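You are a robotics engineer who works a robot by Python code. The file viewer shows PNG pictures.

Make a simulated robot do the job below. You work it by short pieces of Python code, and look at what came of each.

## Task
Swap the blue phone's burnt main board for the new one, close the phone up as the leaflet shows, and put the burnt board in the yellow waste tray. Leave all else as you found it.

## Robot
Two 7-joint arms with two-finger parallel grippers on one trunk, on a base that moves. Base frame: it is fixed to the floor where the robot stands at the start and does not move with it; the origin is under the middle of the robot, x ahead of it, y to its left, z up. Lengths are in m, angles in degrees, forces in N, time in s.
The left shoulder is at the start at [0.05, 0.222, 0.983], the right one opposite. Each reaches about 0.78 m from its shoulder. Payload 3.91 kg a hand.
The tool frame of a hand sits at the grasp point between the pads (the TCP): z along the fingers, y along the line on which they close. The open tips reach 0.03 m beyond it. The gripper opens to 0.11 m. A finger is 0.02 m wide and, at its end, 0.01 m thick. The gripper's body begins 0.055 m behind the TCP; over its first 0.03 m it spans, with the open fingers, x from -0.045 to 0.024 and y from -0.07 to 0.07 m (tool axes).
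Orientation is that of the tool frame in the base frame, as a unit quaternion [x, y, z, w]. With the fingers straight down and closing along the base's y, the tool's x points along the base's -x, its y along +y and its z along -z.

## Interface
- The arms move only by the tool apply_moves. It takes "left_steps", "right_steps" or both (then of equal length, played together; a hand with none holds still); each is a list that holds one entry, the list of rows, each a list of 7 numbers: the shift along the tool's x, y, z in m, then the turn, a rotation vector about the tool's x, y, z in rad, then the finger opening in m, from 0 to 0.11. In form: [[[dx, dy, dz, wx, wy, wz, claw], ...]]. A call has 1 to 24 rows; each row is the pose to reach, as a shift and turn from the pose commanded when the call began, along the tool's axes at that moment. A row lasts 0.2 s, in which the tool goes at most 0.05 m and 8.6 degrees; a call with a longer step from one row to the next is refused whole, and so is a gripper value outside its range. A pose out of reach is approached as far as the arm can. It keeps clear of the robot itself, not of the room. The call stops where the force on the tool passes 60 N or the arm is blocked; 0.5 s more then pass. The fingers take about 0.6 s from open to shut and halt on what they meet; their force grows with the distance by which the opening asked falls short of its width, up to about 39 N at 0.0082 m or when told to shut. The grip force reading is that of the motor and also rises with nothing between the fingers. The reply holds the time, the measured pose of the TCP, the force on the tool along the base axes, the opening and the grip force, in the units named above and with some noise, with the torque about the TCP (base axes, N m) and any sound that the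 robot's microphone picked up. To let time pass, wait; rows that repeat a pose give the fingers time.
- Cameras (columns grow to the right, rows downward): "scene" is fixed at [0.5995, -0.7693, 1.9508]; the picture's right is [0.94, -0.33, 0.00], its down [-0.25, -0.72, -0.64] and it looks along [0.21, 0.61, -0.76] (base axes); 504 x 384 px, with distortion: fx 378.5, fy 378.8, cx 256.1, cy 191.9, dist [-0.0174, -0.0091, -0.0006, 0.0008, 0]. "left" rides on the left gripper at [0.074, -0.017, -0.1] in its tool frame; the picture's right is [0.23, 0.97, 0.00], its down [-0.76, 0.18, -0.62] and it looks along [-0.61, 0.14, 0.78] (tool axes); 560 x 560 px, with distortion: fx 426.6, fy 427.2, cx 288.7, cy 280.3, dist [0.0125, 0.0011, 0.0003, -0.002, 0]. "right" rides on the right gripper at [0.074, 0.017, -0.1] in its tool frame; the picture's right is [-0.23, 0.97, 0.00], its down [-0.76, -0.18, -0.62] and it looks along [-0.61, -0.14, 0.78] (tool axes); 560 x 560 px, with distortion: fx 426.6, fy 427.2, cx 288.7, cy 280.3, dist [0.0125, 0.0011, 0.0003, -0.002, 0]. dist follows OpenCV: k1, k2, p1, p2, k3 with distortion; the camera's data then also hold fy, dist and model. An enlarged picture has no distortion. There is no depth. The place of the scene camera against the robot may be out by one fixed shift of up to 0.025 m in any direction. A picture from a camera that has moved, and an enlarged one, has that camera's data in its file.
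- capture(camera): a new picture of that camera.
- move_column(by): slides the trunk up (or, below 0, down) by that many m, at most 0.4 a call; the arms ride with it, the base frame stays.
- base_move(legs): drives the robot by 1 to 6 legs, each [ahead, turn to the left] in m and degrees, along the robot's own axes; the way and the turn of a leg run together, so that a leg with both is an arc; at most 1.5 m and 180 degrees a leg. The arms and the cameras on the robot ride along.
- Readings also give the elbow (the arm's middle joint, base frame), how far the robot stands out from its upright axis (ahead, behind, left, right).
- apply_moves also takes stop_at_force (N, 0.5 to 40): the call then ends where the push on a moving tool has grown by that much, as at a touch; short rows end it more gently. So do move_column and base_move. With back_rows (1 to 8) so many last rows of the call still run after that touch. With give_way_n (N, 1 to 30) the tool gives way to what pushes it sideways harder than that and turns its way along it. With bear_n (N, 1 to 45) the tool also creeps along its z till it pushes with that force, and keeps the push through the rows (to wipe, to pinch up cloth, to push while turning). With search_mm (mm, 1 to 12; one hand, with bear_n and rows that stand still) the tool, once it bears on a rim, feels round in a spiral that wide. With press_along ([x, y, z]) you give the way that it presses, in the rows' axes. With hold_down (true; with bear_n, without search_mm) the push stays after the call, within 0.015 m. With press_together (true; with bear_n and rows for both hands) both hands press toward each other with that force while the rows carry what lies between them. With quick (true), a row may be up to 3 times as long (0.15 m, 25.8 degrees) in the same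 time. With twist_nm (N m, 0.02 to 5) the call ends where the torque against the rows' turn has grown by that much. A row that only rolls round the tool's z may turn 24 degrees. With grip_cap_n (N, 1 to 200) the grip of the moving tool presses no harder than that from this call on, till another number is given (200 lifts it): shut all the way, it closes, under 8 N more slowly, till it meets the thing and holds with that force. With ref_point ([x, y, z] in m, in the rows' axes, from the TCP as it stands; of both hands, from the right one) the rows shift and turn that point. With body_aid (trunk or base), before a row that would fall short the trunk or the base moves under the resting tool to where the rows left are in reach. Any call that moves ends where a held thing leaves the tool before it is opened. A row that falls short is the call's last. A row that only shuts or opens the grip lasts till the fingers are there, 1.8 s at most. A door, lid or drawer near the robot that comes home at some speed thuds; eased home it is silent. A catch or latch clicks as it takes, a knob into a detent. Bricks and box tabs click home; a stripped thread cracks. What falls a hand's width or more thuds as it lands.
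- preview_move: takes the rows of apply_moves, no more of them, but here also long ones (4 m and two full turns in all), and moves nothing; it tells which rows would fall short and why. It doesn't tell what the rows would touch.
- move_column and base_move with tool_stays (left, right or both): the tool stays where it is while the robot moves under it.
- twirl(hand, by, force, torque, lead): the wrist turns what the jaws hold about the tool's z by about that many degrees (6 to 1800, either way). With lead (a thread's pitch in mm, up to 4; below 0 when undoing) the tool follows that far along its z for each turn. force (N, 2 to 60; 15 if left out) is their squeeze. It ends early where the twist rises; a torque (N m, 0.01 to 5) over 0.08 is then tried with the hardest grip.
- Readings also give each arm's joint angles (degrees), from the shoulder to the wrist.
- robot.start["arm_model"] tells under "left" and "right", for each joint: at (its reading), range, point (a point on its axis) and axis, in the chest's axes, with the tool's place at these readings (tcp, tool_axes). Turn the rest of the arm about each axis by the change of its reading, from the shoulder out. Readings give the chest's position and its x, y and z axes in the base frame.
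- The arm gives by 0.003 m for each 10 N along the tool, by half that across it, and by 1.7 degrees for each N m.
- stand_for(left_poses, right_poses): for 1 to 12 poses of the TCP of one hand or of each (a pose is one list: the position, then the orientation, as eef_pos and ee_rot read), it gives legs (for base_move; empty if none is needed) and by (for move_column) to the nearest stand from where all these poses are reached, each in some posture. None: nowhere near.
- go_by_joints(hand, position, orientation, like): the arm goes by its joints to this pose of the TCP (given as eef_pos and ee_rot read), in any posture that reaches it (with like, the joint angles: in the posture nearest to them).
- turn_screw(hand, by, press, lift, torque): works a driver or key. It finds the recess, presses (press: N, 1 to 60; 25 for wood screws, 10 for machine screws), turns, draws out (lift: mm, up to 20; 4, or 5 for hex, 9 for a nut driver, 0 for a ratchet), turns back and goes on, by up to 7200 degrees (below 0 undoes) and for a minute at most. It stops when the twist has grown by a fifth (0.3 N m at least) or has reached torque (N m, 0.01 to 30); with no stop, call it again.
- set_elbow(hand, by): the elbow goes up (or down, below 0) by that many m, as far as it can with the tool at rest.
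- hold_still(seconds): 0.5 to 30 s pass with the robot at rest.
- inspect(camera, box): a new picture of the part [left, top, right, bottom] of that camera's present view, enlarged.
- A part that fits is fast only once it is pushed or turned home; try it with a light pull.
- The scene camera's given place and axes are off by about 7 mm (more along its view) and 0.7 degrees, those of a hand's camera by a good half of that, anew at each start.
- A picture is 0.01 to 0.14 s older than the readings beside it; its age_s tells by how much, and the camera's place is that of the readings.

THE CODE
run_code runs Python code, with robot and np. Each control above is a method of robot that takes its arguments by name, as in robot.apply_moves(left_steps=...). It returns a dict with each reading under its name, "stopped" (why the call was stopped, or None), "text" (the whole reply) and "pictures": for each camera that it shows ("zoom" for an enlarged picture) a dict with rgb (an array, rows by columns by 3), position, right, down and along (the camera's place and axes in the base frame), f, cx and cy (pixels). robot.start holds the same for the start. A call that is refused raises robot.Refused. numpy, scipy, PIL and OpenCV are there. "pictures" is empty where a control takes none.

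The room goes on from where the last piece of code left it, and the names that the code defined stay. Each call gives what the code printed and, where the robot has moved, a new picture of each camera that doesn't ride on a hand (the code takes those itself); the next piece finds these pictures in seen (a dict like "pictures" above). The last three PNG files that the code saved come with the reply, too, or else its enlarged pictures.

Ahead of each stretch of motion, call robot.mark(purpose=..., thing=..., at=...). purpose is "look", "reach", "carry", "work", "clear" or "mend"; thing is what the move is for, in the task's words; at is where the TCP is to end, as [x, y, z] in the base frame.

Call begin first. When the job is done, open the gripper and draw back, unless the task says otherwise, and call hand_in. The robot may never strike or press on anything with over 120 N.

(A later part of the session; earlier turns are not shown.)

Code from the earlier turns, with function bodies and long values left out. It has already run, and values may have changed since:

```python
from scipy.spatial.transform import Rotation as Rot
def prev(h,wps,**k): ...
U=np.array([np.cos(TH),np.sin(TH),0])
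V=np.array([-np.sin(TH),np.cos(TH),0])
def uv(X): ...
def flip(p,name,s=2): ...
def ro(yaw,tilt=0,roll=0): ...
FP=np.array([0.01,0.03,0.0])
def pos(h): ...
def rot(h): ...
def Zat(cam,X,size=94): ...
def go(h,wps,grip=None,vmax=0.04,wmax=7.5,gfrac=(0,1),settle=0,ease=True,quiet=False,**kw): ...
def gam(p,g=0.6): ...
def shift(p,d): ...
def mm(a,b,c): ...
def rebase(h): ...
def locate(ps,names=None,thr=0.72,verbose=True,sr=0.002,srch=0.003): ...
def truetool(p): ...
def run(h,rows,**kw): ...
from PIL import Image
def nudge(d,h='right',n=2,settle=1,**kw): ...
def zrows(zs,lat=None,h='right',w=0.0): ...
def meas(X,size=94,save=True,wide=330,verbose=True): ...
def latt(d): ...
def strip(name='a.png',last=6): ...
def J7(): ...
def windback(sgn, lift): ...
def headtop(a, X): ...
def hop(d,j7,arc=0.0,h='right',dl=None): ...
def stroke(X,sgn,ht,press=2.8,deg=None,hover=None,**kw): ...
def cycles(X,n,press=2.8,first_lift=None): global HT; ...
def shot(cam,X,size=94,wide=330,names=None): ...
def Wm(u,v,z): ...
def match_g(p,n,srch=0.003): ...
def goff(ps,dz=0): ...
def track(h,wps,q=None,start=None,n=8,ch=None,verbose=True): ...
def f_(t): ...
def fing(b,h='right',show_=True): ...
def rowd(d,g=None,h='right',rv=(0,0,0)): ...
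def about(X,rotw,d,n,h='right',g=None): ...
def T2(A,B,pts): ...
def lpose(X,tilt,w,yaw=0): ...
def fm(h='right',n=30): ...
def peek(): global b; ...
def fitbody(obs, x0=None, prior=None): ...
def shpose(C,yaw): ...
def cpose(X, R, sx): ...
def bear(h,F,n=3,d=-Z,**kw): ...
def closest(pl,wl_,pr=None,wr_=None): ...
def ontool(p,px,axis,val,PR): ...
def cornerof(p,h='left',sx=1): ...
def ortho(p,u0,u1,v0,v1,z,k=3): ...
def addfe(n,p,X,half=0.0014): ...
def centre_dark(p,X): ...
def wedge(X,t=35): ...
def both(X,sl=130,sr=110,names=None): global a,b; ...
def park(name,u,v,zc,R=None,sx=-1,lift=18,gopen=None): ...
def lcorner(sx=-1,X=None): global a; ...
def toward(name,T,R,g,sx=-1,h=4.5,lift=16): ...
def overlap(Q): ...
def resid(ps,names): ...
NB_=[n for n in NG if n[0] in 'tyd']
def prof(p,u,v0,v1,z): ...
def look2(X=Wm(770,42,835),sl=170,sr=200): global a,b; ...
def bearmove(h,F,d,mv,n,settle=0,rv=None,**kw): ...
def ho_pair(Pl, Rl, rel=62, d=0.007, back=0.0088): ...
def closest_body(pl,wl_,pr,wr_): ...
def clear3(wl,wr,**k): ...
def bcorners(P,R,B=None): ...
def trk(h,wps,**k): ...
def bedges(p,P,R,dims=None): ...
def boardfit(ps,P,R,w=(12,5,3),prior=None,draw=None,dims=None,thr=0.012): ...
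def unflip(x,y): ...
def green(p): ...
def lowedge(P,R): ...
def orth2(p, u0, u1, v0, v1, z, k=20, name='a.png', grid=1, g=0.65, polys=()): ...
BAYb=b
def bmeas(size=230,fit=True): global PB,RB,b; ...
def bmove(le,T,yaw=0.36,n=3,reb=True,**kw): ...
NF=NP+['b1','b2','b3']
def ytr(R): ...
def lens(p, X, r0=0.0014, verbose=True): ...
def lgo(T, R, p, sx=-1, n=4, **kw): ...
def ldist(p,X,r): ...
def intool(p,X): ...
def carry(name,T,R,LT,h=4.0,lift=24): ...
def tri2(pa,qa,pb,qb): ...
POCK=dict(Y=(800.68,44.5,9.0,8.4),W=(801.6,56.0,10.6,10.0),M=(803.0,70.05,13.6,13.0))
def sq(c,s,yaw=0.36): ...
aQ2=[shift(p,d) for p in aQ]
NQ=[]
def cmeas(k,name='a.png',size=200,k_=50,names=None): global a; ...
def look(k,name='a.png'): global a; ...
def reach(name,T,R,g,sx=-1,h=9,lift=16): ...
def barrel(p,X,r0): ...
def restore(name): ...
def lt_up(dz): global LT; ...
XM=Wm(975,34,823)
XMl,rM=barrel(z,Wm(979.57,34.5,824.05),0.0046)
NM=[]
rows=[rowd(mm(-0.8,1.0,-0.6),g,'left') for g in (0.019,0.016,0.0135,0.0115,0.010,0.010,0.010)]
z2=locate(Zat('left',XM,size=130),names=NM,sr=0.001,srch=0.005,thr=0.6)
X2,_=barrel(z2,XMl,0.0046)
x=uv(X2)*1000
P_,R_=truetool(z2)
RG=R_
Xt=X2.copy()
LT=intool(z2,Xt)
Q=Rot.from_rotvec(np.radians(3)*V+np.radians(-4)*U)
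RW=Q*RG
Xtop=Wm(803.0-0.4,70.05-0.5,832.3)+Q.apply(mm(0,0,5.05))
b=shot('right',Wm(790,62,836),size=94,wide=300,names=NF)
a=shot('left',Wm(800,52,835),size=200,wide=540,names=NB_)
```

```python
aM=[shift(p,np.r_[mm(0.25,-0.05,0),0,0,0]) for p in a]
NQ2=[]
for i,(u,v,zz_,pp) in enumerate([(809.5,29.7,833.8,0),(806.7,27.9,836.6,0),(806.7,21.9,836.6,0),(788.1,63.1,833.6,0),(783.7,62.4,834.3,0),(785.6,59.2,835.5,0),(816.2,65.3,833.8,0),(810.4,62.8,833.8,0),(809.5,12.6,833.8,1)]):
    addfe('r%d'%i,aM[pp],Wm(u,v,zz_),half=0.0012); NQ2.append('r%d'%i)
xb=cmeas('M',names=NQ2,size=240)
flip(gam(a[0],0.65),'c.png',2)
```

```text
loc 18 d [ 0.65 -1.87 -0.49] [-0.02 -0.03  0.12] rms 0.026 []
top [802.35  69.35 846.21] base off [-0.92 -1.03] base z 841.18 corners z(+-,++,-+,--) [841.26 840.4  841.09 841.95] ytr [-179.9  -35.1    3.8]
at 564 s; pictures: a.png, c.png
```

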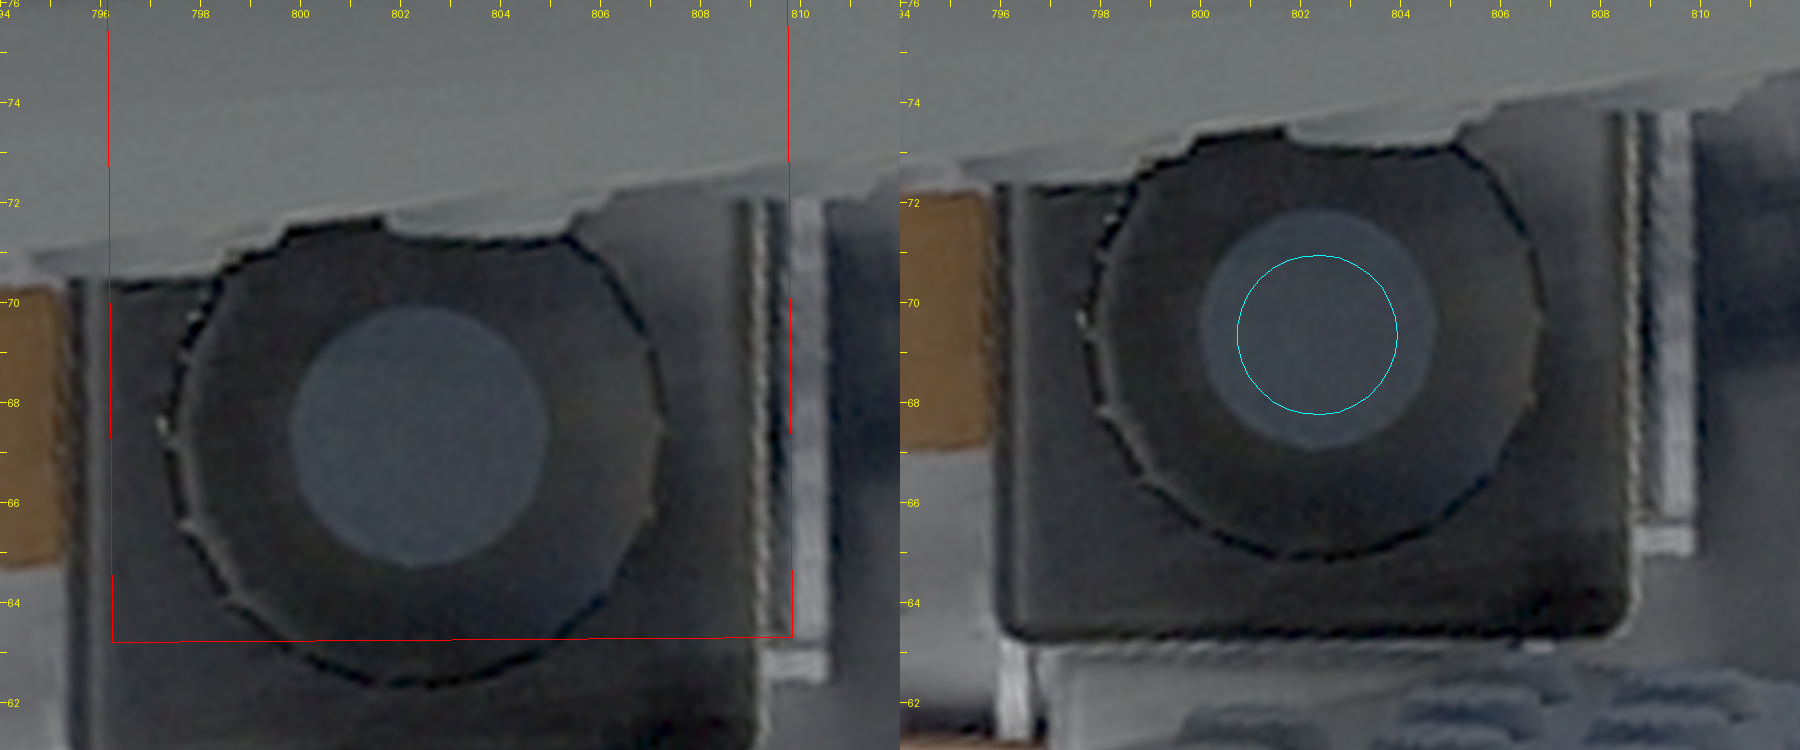

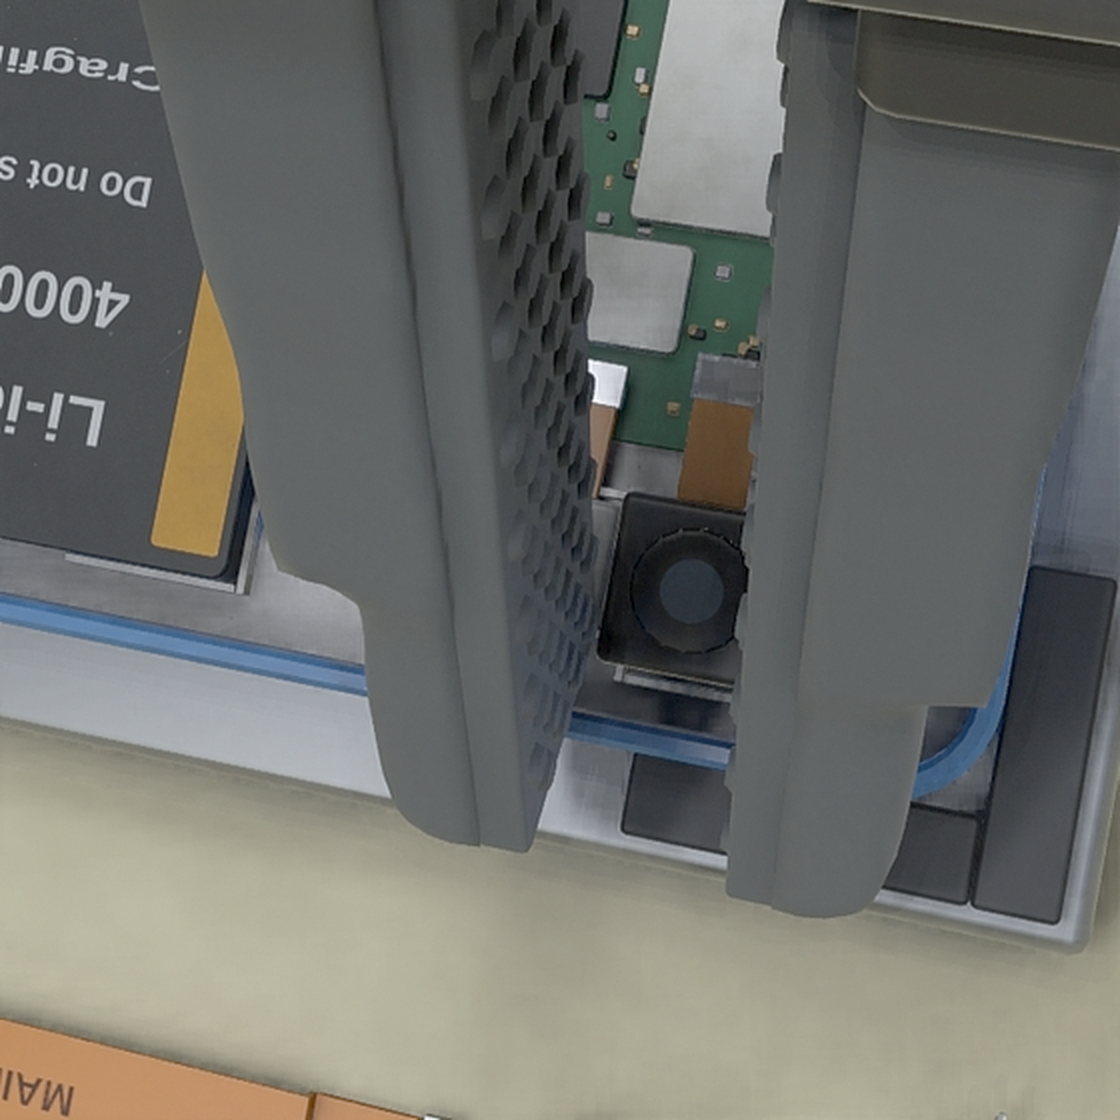

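```python
m1=tri2(a[0],(698,354),b[0],(817,761)); m2=tri2(a[0],(691,398),b[0],(752,800))
w1=tri2(a[0],(628,365),b[0],(597,469)); w2=tri2(a[0],(620,407),b[0],(525,511))
base=832.3+((m1[2]+m2[2])/2-(w1[2]+w2[2])/2)*1000-15.8*np.sin(np.radians(3))-2.75*np.sin(np.radians(3.8)); print('base',base)
dz=np.clip(base-xb[2],-1,1); lt_up(dz*0.8); base=xb[2]+dz*0.8
nudge(mm(0.5,0.4,835.6-base),'left',n=3,settle=1)
xb=cmeas('M',names=NQ2,size=240)
```

```text
tri [785.12  66.74 846.84] res px [ 0.1 -0.6] [-1.   0.5]
tri [788.27  66.8  846.64] res px [-0.1  0.4] [ 0.6 -0.3]
tri [785.72  59.2  835.95] res px [ 0.2 -1.2] [-2.   1.1]
tri [789.16  59.17 835.78] res px [ 0.2 -1.2] [-2.1  1.2]
base 842.1635914817555
left t 564.9 uvz [0.7986 0.0717 0.8656] err [ 0.2 -0.7 -0.3] ytr [-180.    -35.09    3.74] F [-0.3  0.1  0.1] w 0.0125 ff 11.1 J [  76   41  -83  104   66  -57 -149] stop None
  M [-0.01, -0.01, 0.01]
loc 16 d [-0.35 -0.42  0.56] [-0.03 -0.03  0.04] rms 0.028 []
top [803.25  69.39 839.53] base off [-0.01 -0.99] base z 834.5 corners z(+-,++,-+,--) [834.58 833.73 834.42 835.27] ytr [-180.   -35.1    3.8]
at 565 s; pictures: scene, a.png
```

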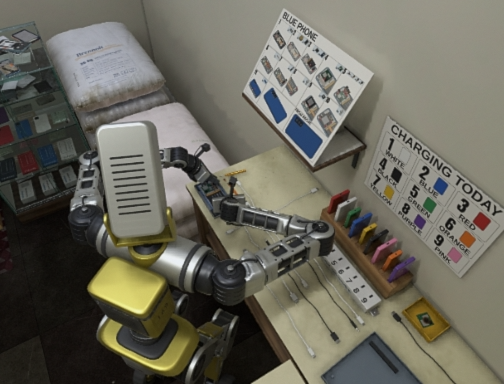

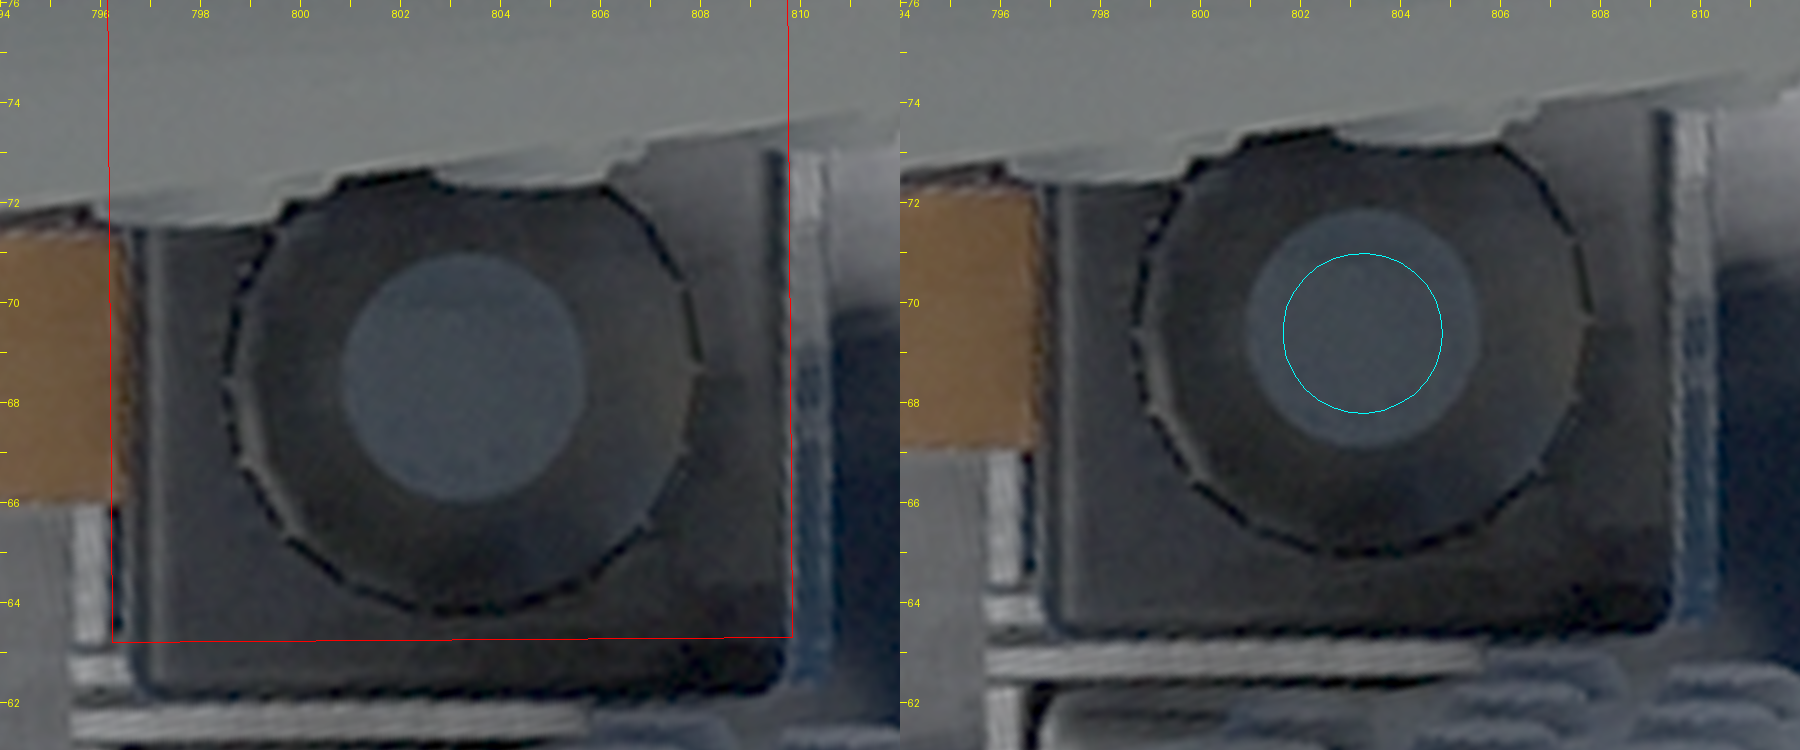

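```python
rows=[rowd(mm(*d),None,'left') for d in [(0,0.4,-0.4),(0,0.8,-0.7),(0,1.0,-1.2),(0,1.0,-1.2)]]
run('left',rows)
xb=cmeas('M',names=NQ2,size=240)
```

```text
left t 565.8 uvz [0.7995 0.0739 0.8655] err [1.1 0.6 0.8] ytr [-180.05  -35.09    3.78] F [-0.3 -0.1  0.9] w 0.0125 ff 10.9 J [  76   41  -83  104   66  -57 -149] stop None
  M [0.01, -0.05, -0.02]
loc 16 d [-0.89 -2.2  -0.15] [0.03 0.01 0.08] rms 0.023 []
top [803.58  69.99 838.71] base off [ 0.31 -0.39] base z 833.67 corners z(+-,++,-+,--) [833.75 832.9  833.59 834.44] ytr [-180.   -35.1    3.8]
at 566 s; pictures: scene, a.png
```

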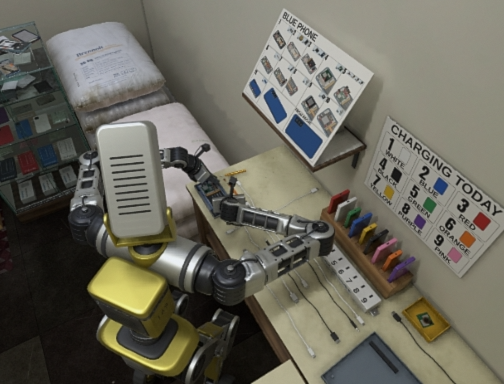

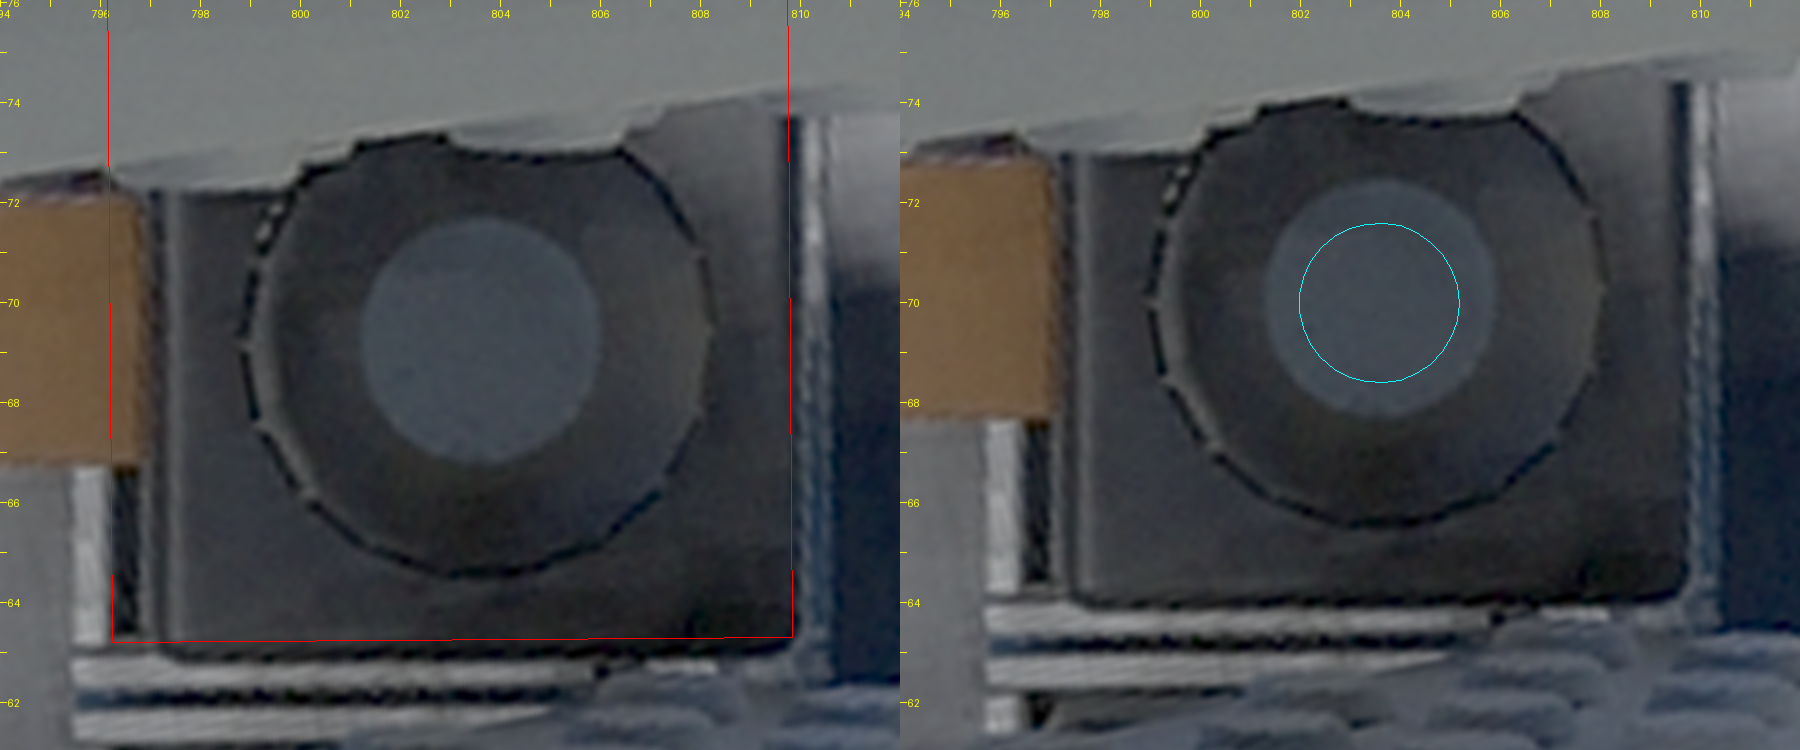

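```python
nudge(mm(-0.25,0.5,-0.6),'left',n=1,settle=1)
xb=cmeas('M',names=NQ2,size=240)
```

```text
left t 566.3 uvz [0.7993 0.0744 0.8654] err [1.2 0.5 1.3] ytr [-180.11  -35.19    3.85] F [ 0.5 -1.5  2.4] w 0.0125 ff 11.3 J [  76   42  -83  104   66  -57 -150] stop None
  M [-0.04, -0.07, 0.01]
loc 16 d [-0.81 -2.1  -0.14] [-0.03 -0.    0.05] rms 0.022 []
top [803.47  70.36 838.64] base off [ 0.21 -0.03] base z 833.61 corners z(+-,++,-+,--) [833.72 832.84 833.51 834.39] ytr [-180.1  -35.2    3.9]
at 566 s; pictures: scene, a.png
```

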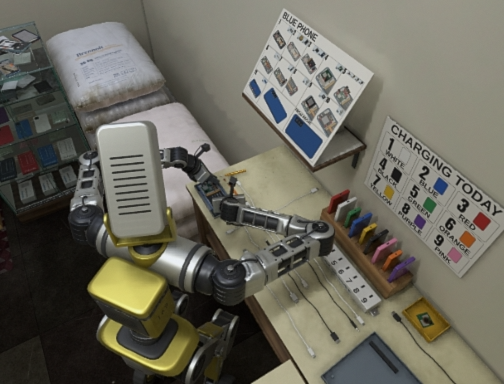

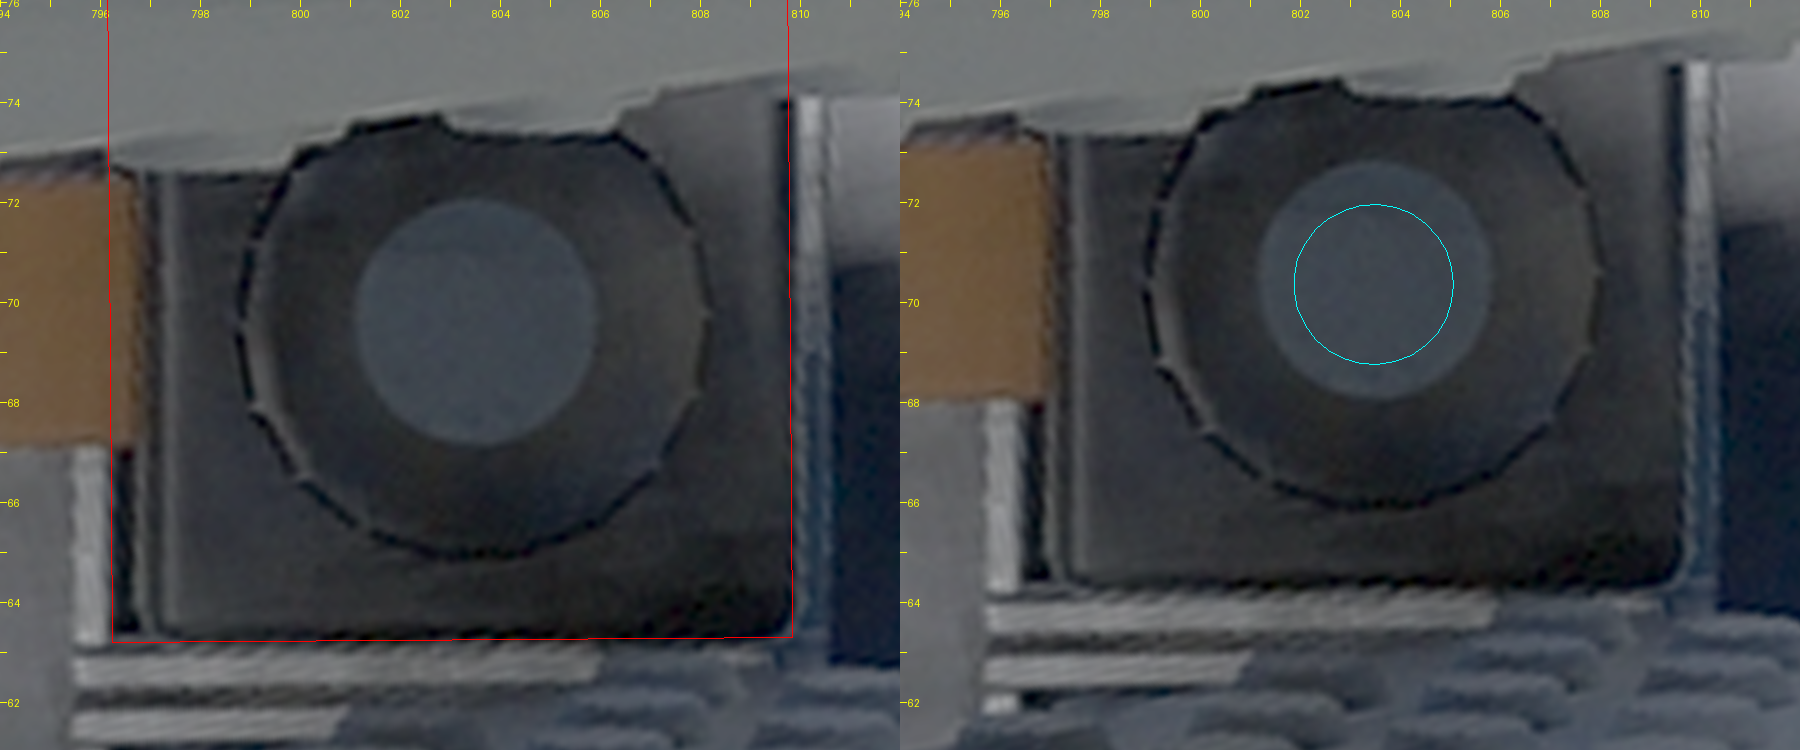

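```python
robot.mark(purpose='clear',thing='black camera',at=[float(x) for x in pos('left')+mm(0,0,6)])
rows=[rowd(mm(0,-0.2,0.7),0.0115,'left'),rowd(mm(0,-0.3,1.0),0.0150,'left'),rowd(mm(0,-0.3,1.5),0.0175,'left'),rowd(mm(-1,-0.3,4.5),0.018,'left'),rowd(mm(-3,-0.3,6),0.018,'left')]
run('left',rows)
def look(k,name='a.png',names=None):
    global a
    c=POCK[k]; a=shot('left',Wm(c[0]-2,58,835),size=230,wide=320,names=names or NQ+NQ2); print('corner',cornerof(a[0],'left',-1).round(2))
    i1=orth2(a[0],783,813,37,79,833.8,k=24,name=None,g=0.55,polys=[(sq(POCK[j],POCK[j][2]),'red') for j in 'YWM'])
    i2=orth2(a[0],783,813,37,79,837.3,k=24,name=None,g=0.55,polys=[([(POCK[j][0]+1.7*np.cos(t),POCK[j][1]+1.7*np.sin(t)) for t in np.linspace(0,6.28,30)],'cyan') for j in 'YWM'])
    o=Image.new('RGB',(i1.width*2,i1.height)); o.paste(i1,(0,0)); o.paste(i2,(i1.width,0)); o.save(name)
look('M')
b=shot('right',Wm(793,60,836),size=94,wide=300,names=NF); flip(gam(b[0],0.65),'b.png',2)
```

```text
left t 567.7 uvz [0.7957 0.0746 0.8697] err [ 0.5  1.1 -0.4] ytr [-180.06  -35.      3.83] F [-0.2  1.2 -0.8] w 0.0175 ff 0.0 J [  77   42  -83  105   67  -58 -150] stop None
  M [-0.02, 0.0, 0.0]
loc 21 d [ 0.43 -1.2   0.14] [-0.07 -0.03 -0.16] rms 0.08 ['r6', 'r6']
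corner [805.09  71.25 840.22]
loc 4 d [ 0.19 -1.48  0.77] [ 0.06 -0.01  0.01] rms 0.036 []
at 568 s; pictures: scene, a.png, b.png
```

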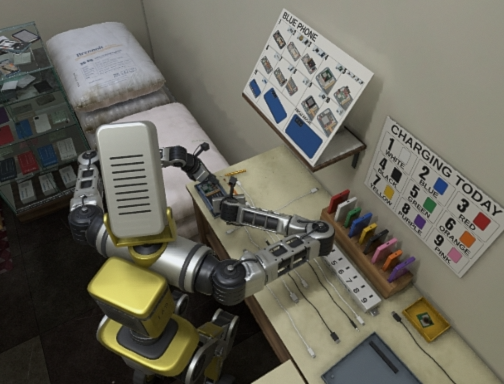

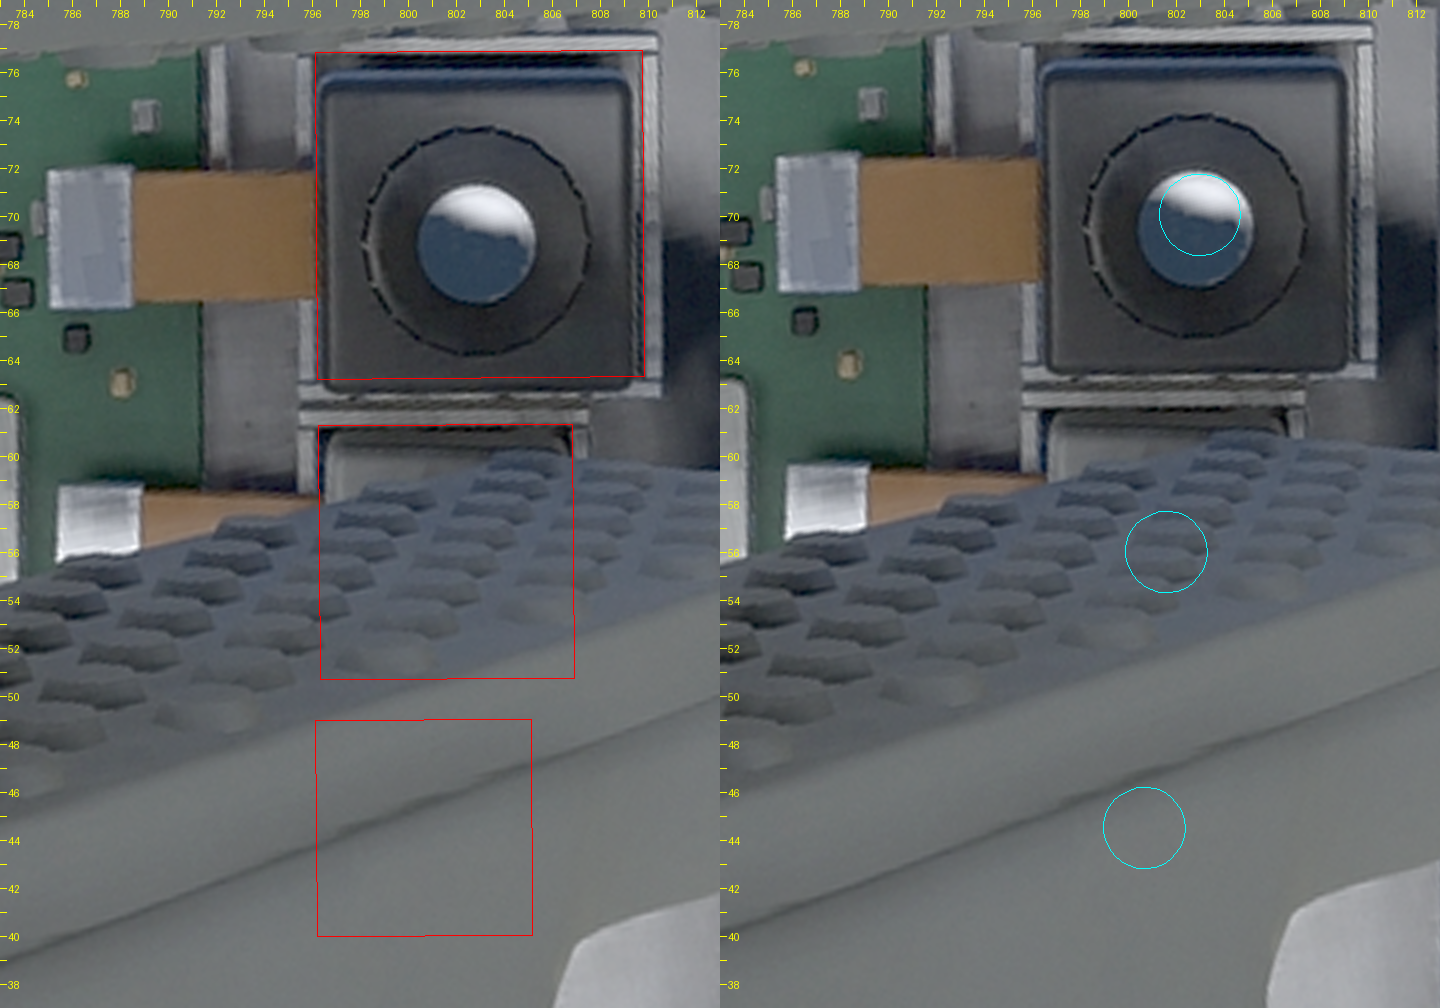

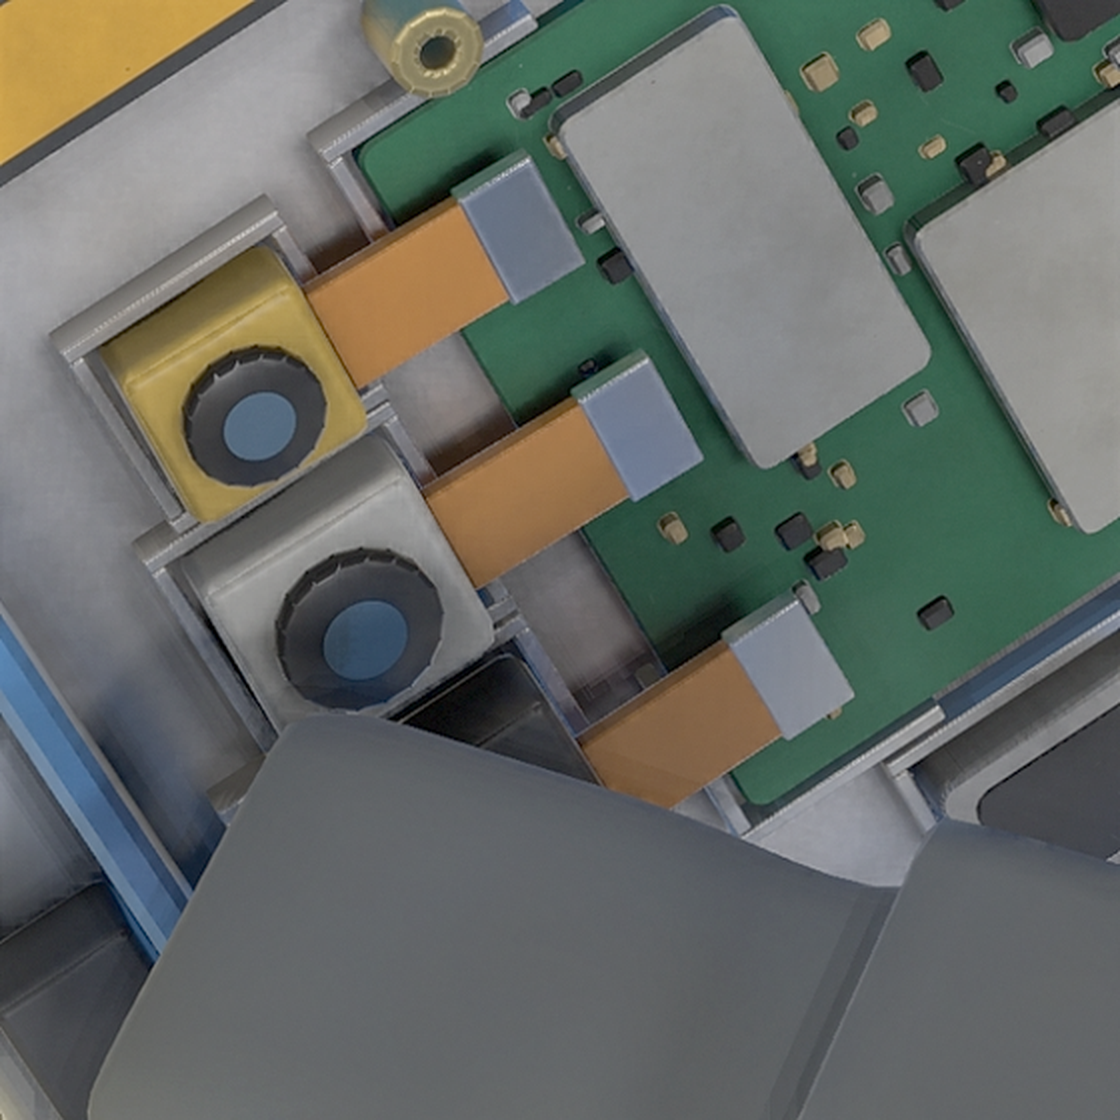

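```python
robot.mark(purpose='work',thing='black camera, press home',at=[float(x) for x in pos('left')+mm(-2,0,-2)])
Xc=pos('left')+rot('left').apply([-FP[0],0,FP[1]])
rows=about(Xc,np.radians(3.8)*U,mm(-1.9,-0.6,0.4),3,'left',g=0.0)
run('left',rows+[rows[-1]])
look('M','b.png'); c_=cornerof(a[0],'left',-1)
if abs(c_[0]-803)<2.5 and abs(c_[1]-70.5)<2.5:
    r=bear('left',6,n=6)
    look('M')
```

```text
left t 568.6 uvz [0.7935 0.0726 0.8709] err [0.2 1.6 0.4] ytr [-179.93  -35.02    0.4 ] F [-0.1  0.2  0.6] w 0.0 ff 27.0 J [  77   42  -84  107   62  -60 -147] stop None
  M [0.01, 0.02, -0.01]
loc 7 d [ 0.81 -2.09  0.19] [-0.02 -0.02 -0.1 ] rms 0.028 []
corner [803.34  70.24 841.38]
left t 570.0 uvz [0.7936 0.0713 0.8675] err [0. 0. 0.] ytr [-180.13  -35.31    0.32] F [-1.3  0.7  6. ] w 0.0 ff 26.7 J [  77   42  -84  107   62  -59 -147] stop None
  > left_mean force: [-1.19, -0.21, 3.96]
  > right_mean force: [-0.13, -0.21, -0.05]
  > heard: snap
loc 7 d [ 0.57 -0.97 -0.24] [ 0.   -0.01 -0.07] rms 0.023 []
corner [803.43  70.17 837.59]
at 570 s; pictures: scene, b.png, a.png
```

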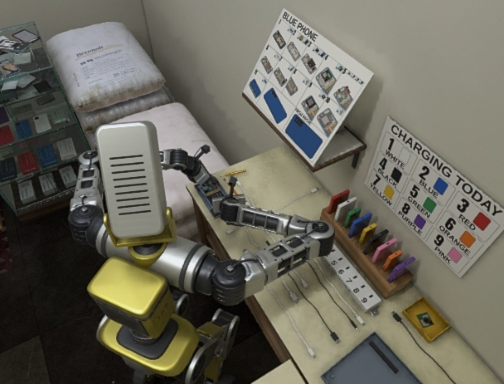

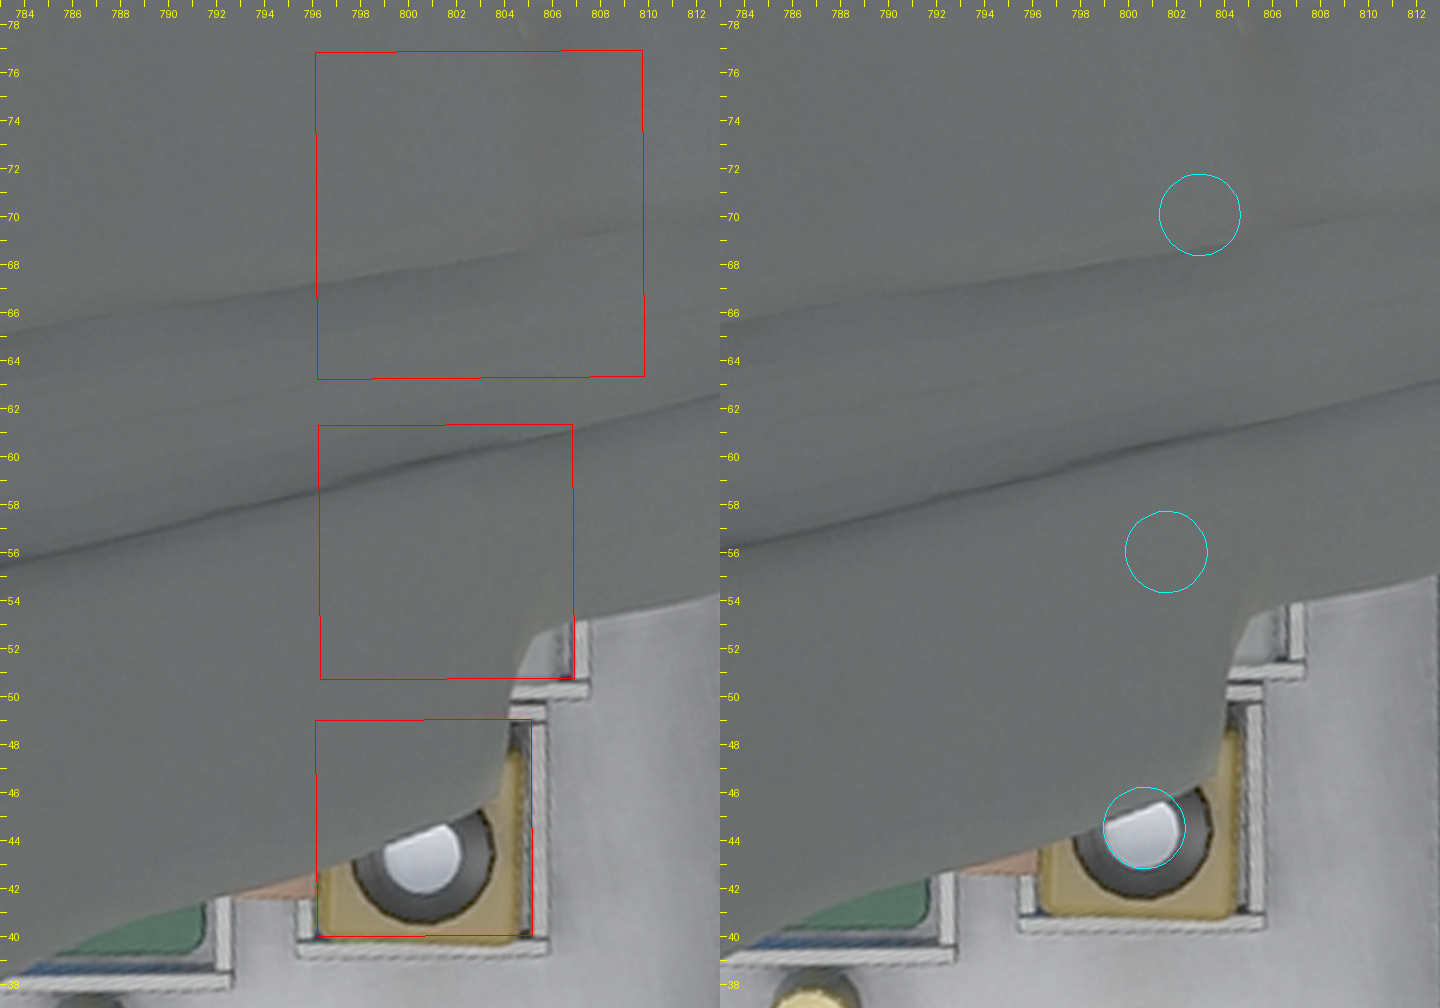

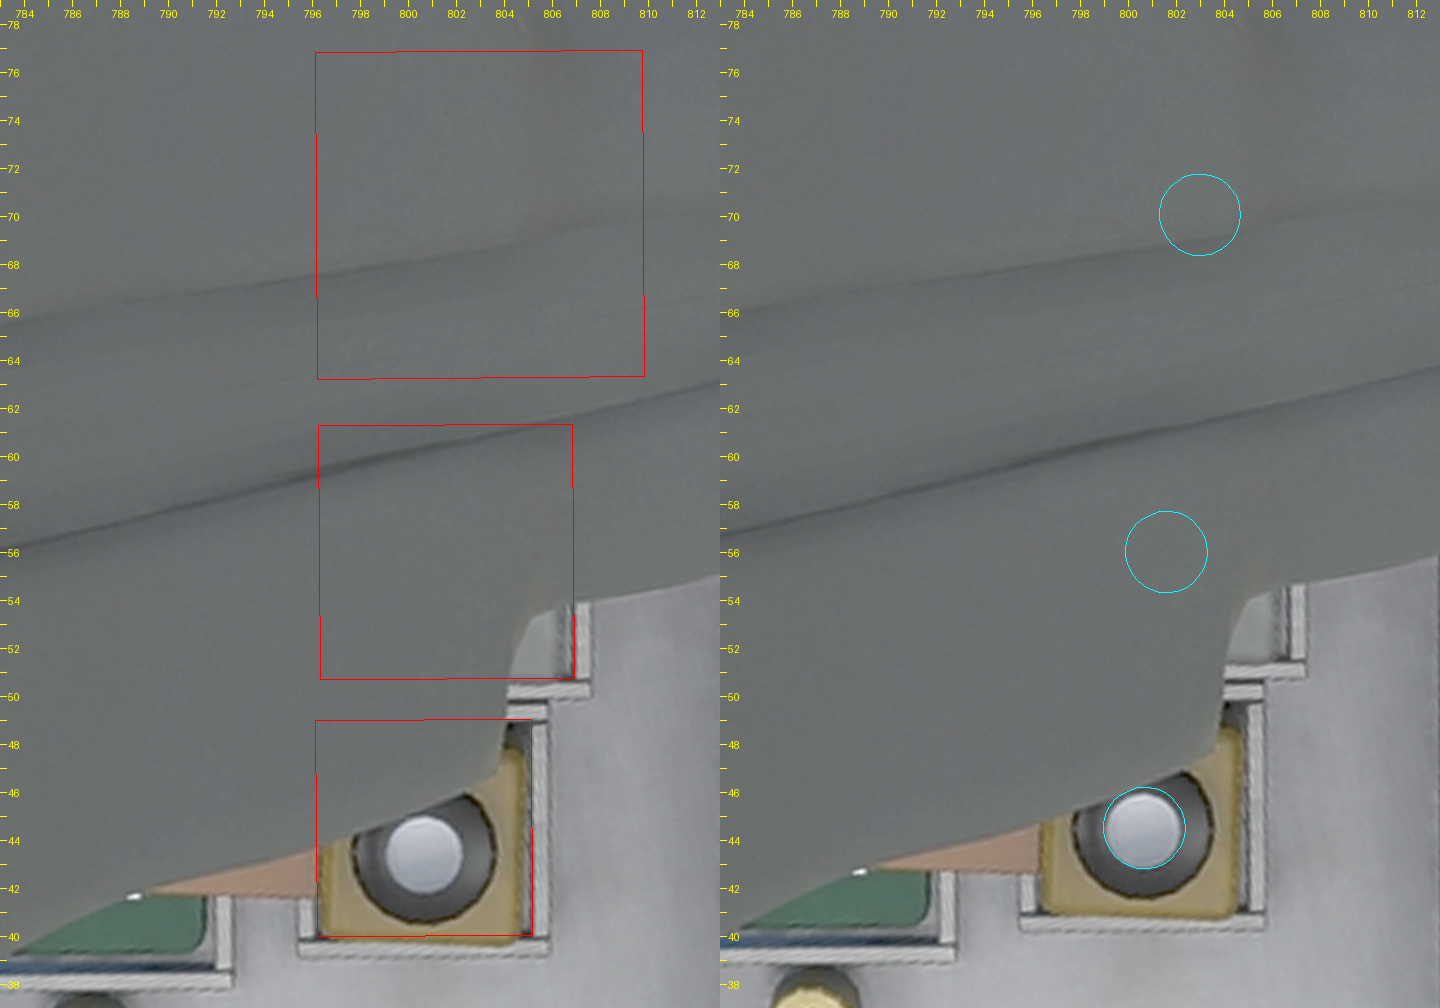

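```python
RR=ro(-89.67,15); 
rebase('left'); p0=pos('left'); P=cpose(Wm(853,78,822.4),RR,1)[0]
wl=[(p0+mm(0,0,12),None,0.012),(p0+mm(12,0,24),ro(-165,-25)),(P+mm(-6,0,30),ro(-105,8)),(P+mm(0,0,13),RR,0.012)]
trk('left',wl); r=prev('left',wl); assert 'every row is in reach' in r['text']
closest((P,RR),0.015); closest(wl[2],0.015)
robot.mark(purpose='reach',thing='red front camera',at=[float(x) for x in P])
go('left',wl,grip=0.015,gfrac=(0.2,0.6),settle=1)
XR=Wm(853,74,823); z=Zat('left',XR,size=170); flip(gam(z,0.65),'a.png',2); print(cornerof(z,'left',1))
b=shot('right',Wm(778,64,835),size=150,wide=300,names=NF+NQ); bAll=b
orth2(b[0],742,815,30,94,833.8,k=16,name='b.png',grid=2)
zr=shot('right',XR,size=94,wide=540,names=NF+NB_); flip(gam(zr[0],0.65),'c.png',2)
```

```text
left [0.794 0.071 0.88 ] J [  78   42  -83  107   63  -61 -147] err 0.0 elb [0.42 0.19 1.03] wr [0.68 0.07 1.03]
left [0.806 0.071 0.892] J [  83   32  -84   99   67  -76 -133] err 0.0 elb [0.47 0.18 1.05] wr [0.73 0.05 1.06]
left [0.847 0.076 0.883] J [  84    9  -78   52   86  -96 -100] err 0.0 elb [0.57 0.11 1.05] wr [0.85 0.1  1.07]
left [0.853 0.076 0.866] J [ 81   9 -75  47  89 -94 -89] err 0.0 elb [0.57 0.1  1.04] wr [0.85 0.13 1.05]
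15 every row is in reach
min 0.1013 L [-45. -15. -60.] R [10. -4. 30.]
min 0.1056 L [-10. -18.  24.] R [ 10. -10.  30.]
left t 573.4 uvz [0.8525 0.0774 0.8639] err [-0.5  1.1 -2.5] ytr [-89.46  14.92  -0.11] F [-0.3 -0.6 -0.1] w 0.015 ff 0.1 J [ 80   9 -73  47  87 -94 -89] stop None
[852.4068  79.1412 832.8824]
loc 16 d [ 1.85 -1.7   0.19] [-0.04  0.63 -0.  ] rms 0.108 ['b3', 'b3', 'q8']
loc 21 d [-1.6  -3.21  0.25] [ 0.42 -0.21 -0.25] rms 0.099 ['b2', 'b3', 'y4', 'y2']
at 573 s; pictures: scene, a.png, b.png, c.png
```

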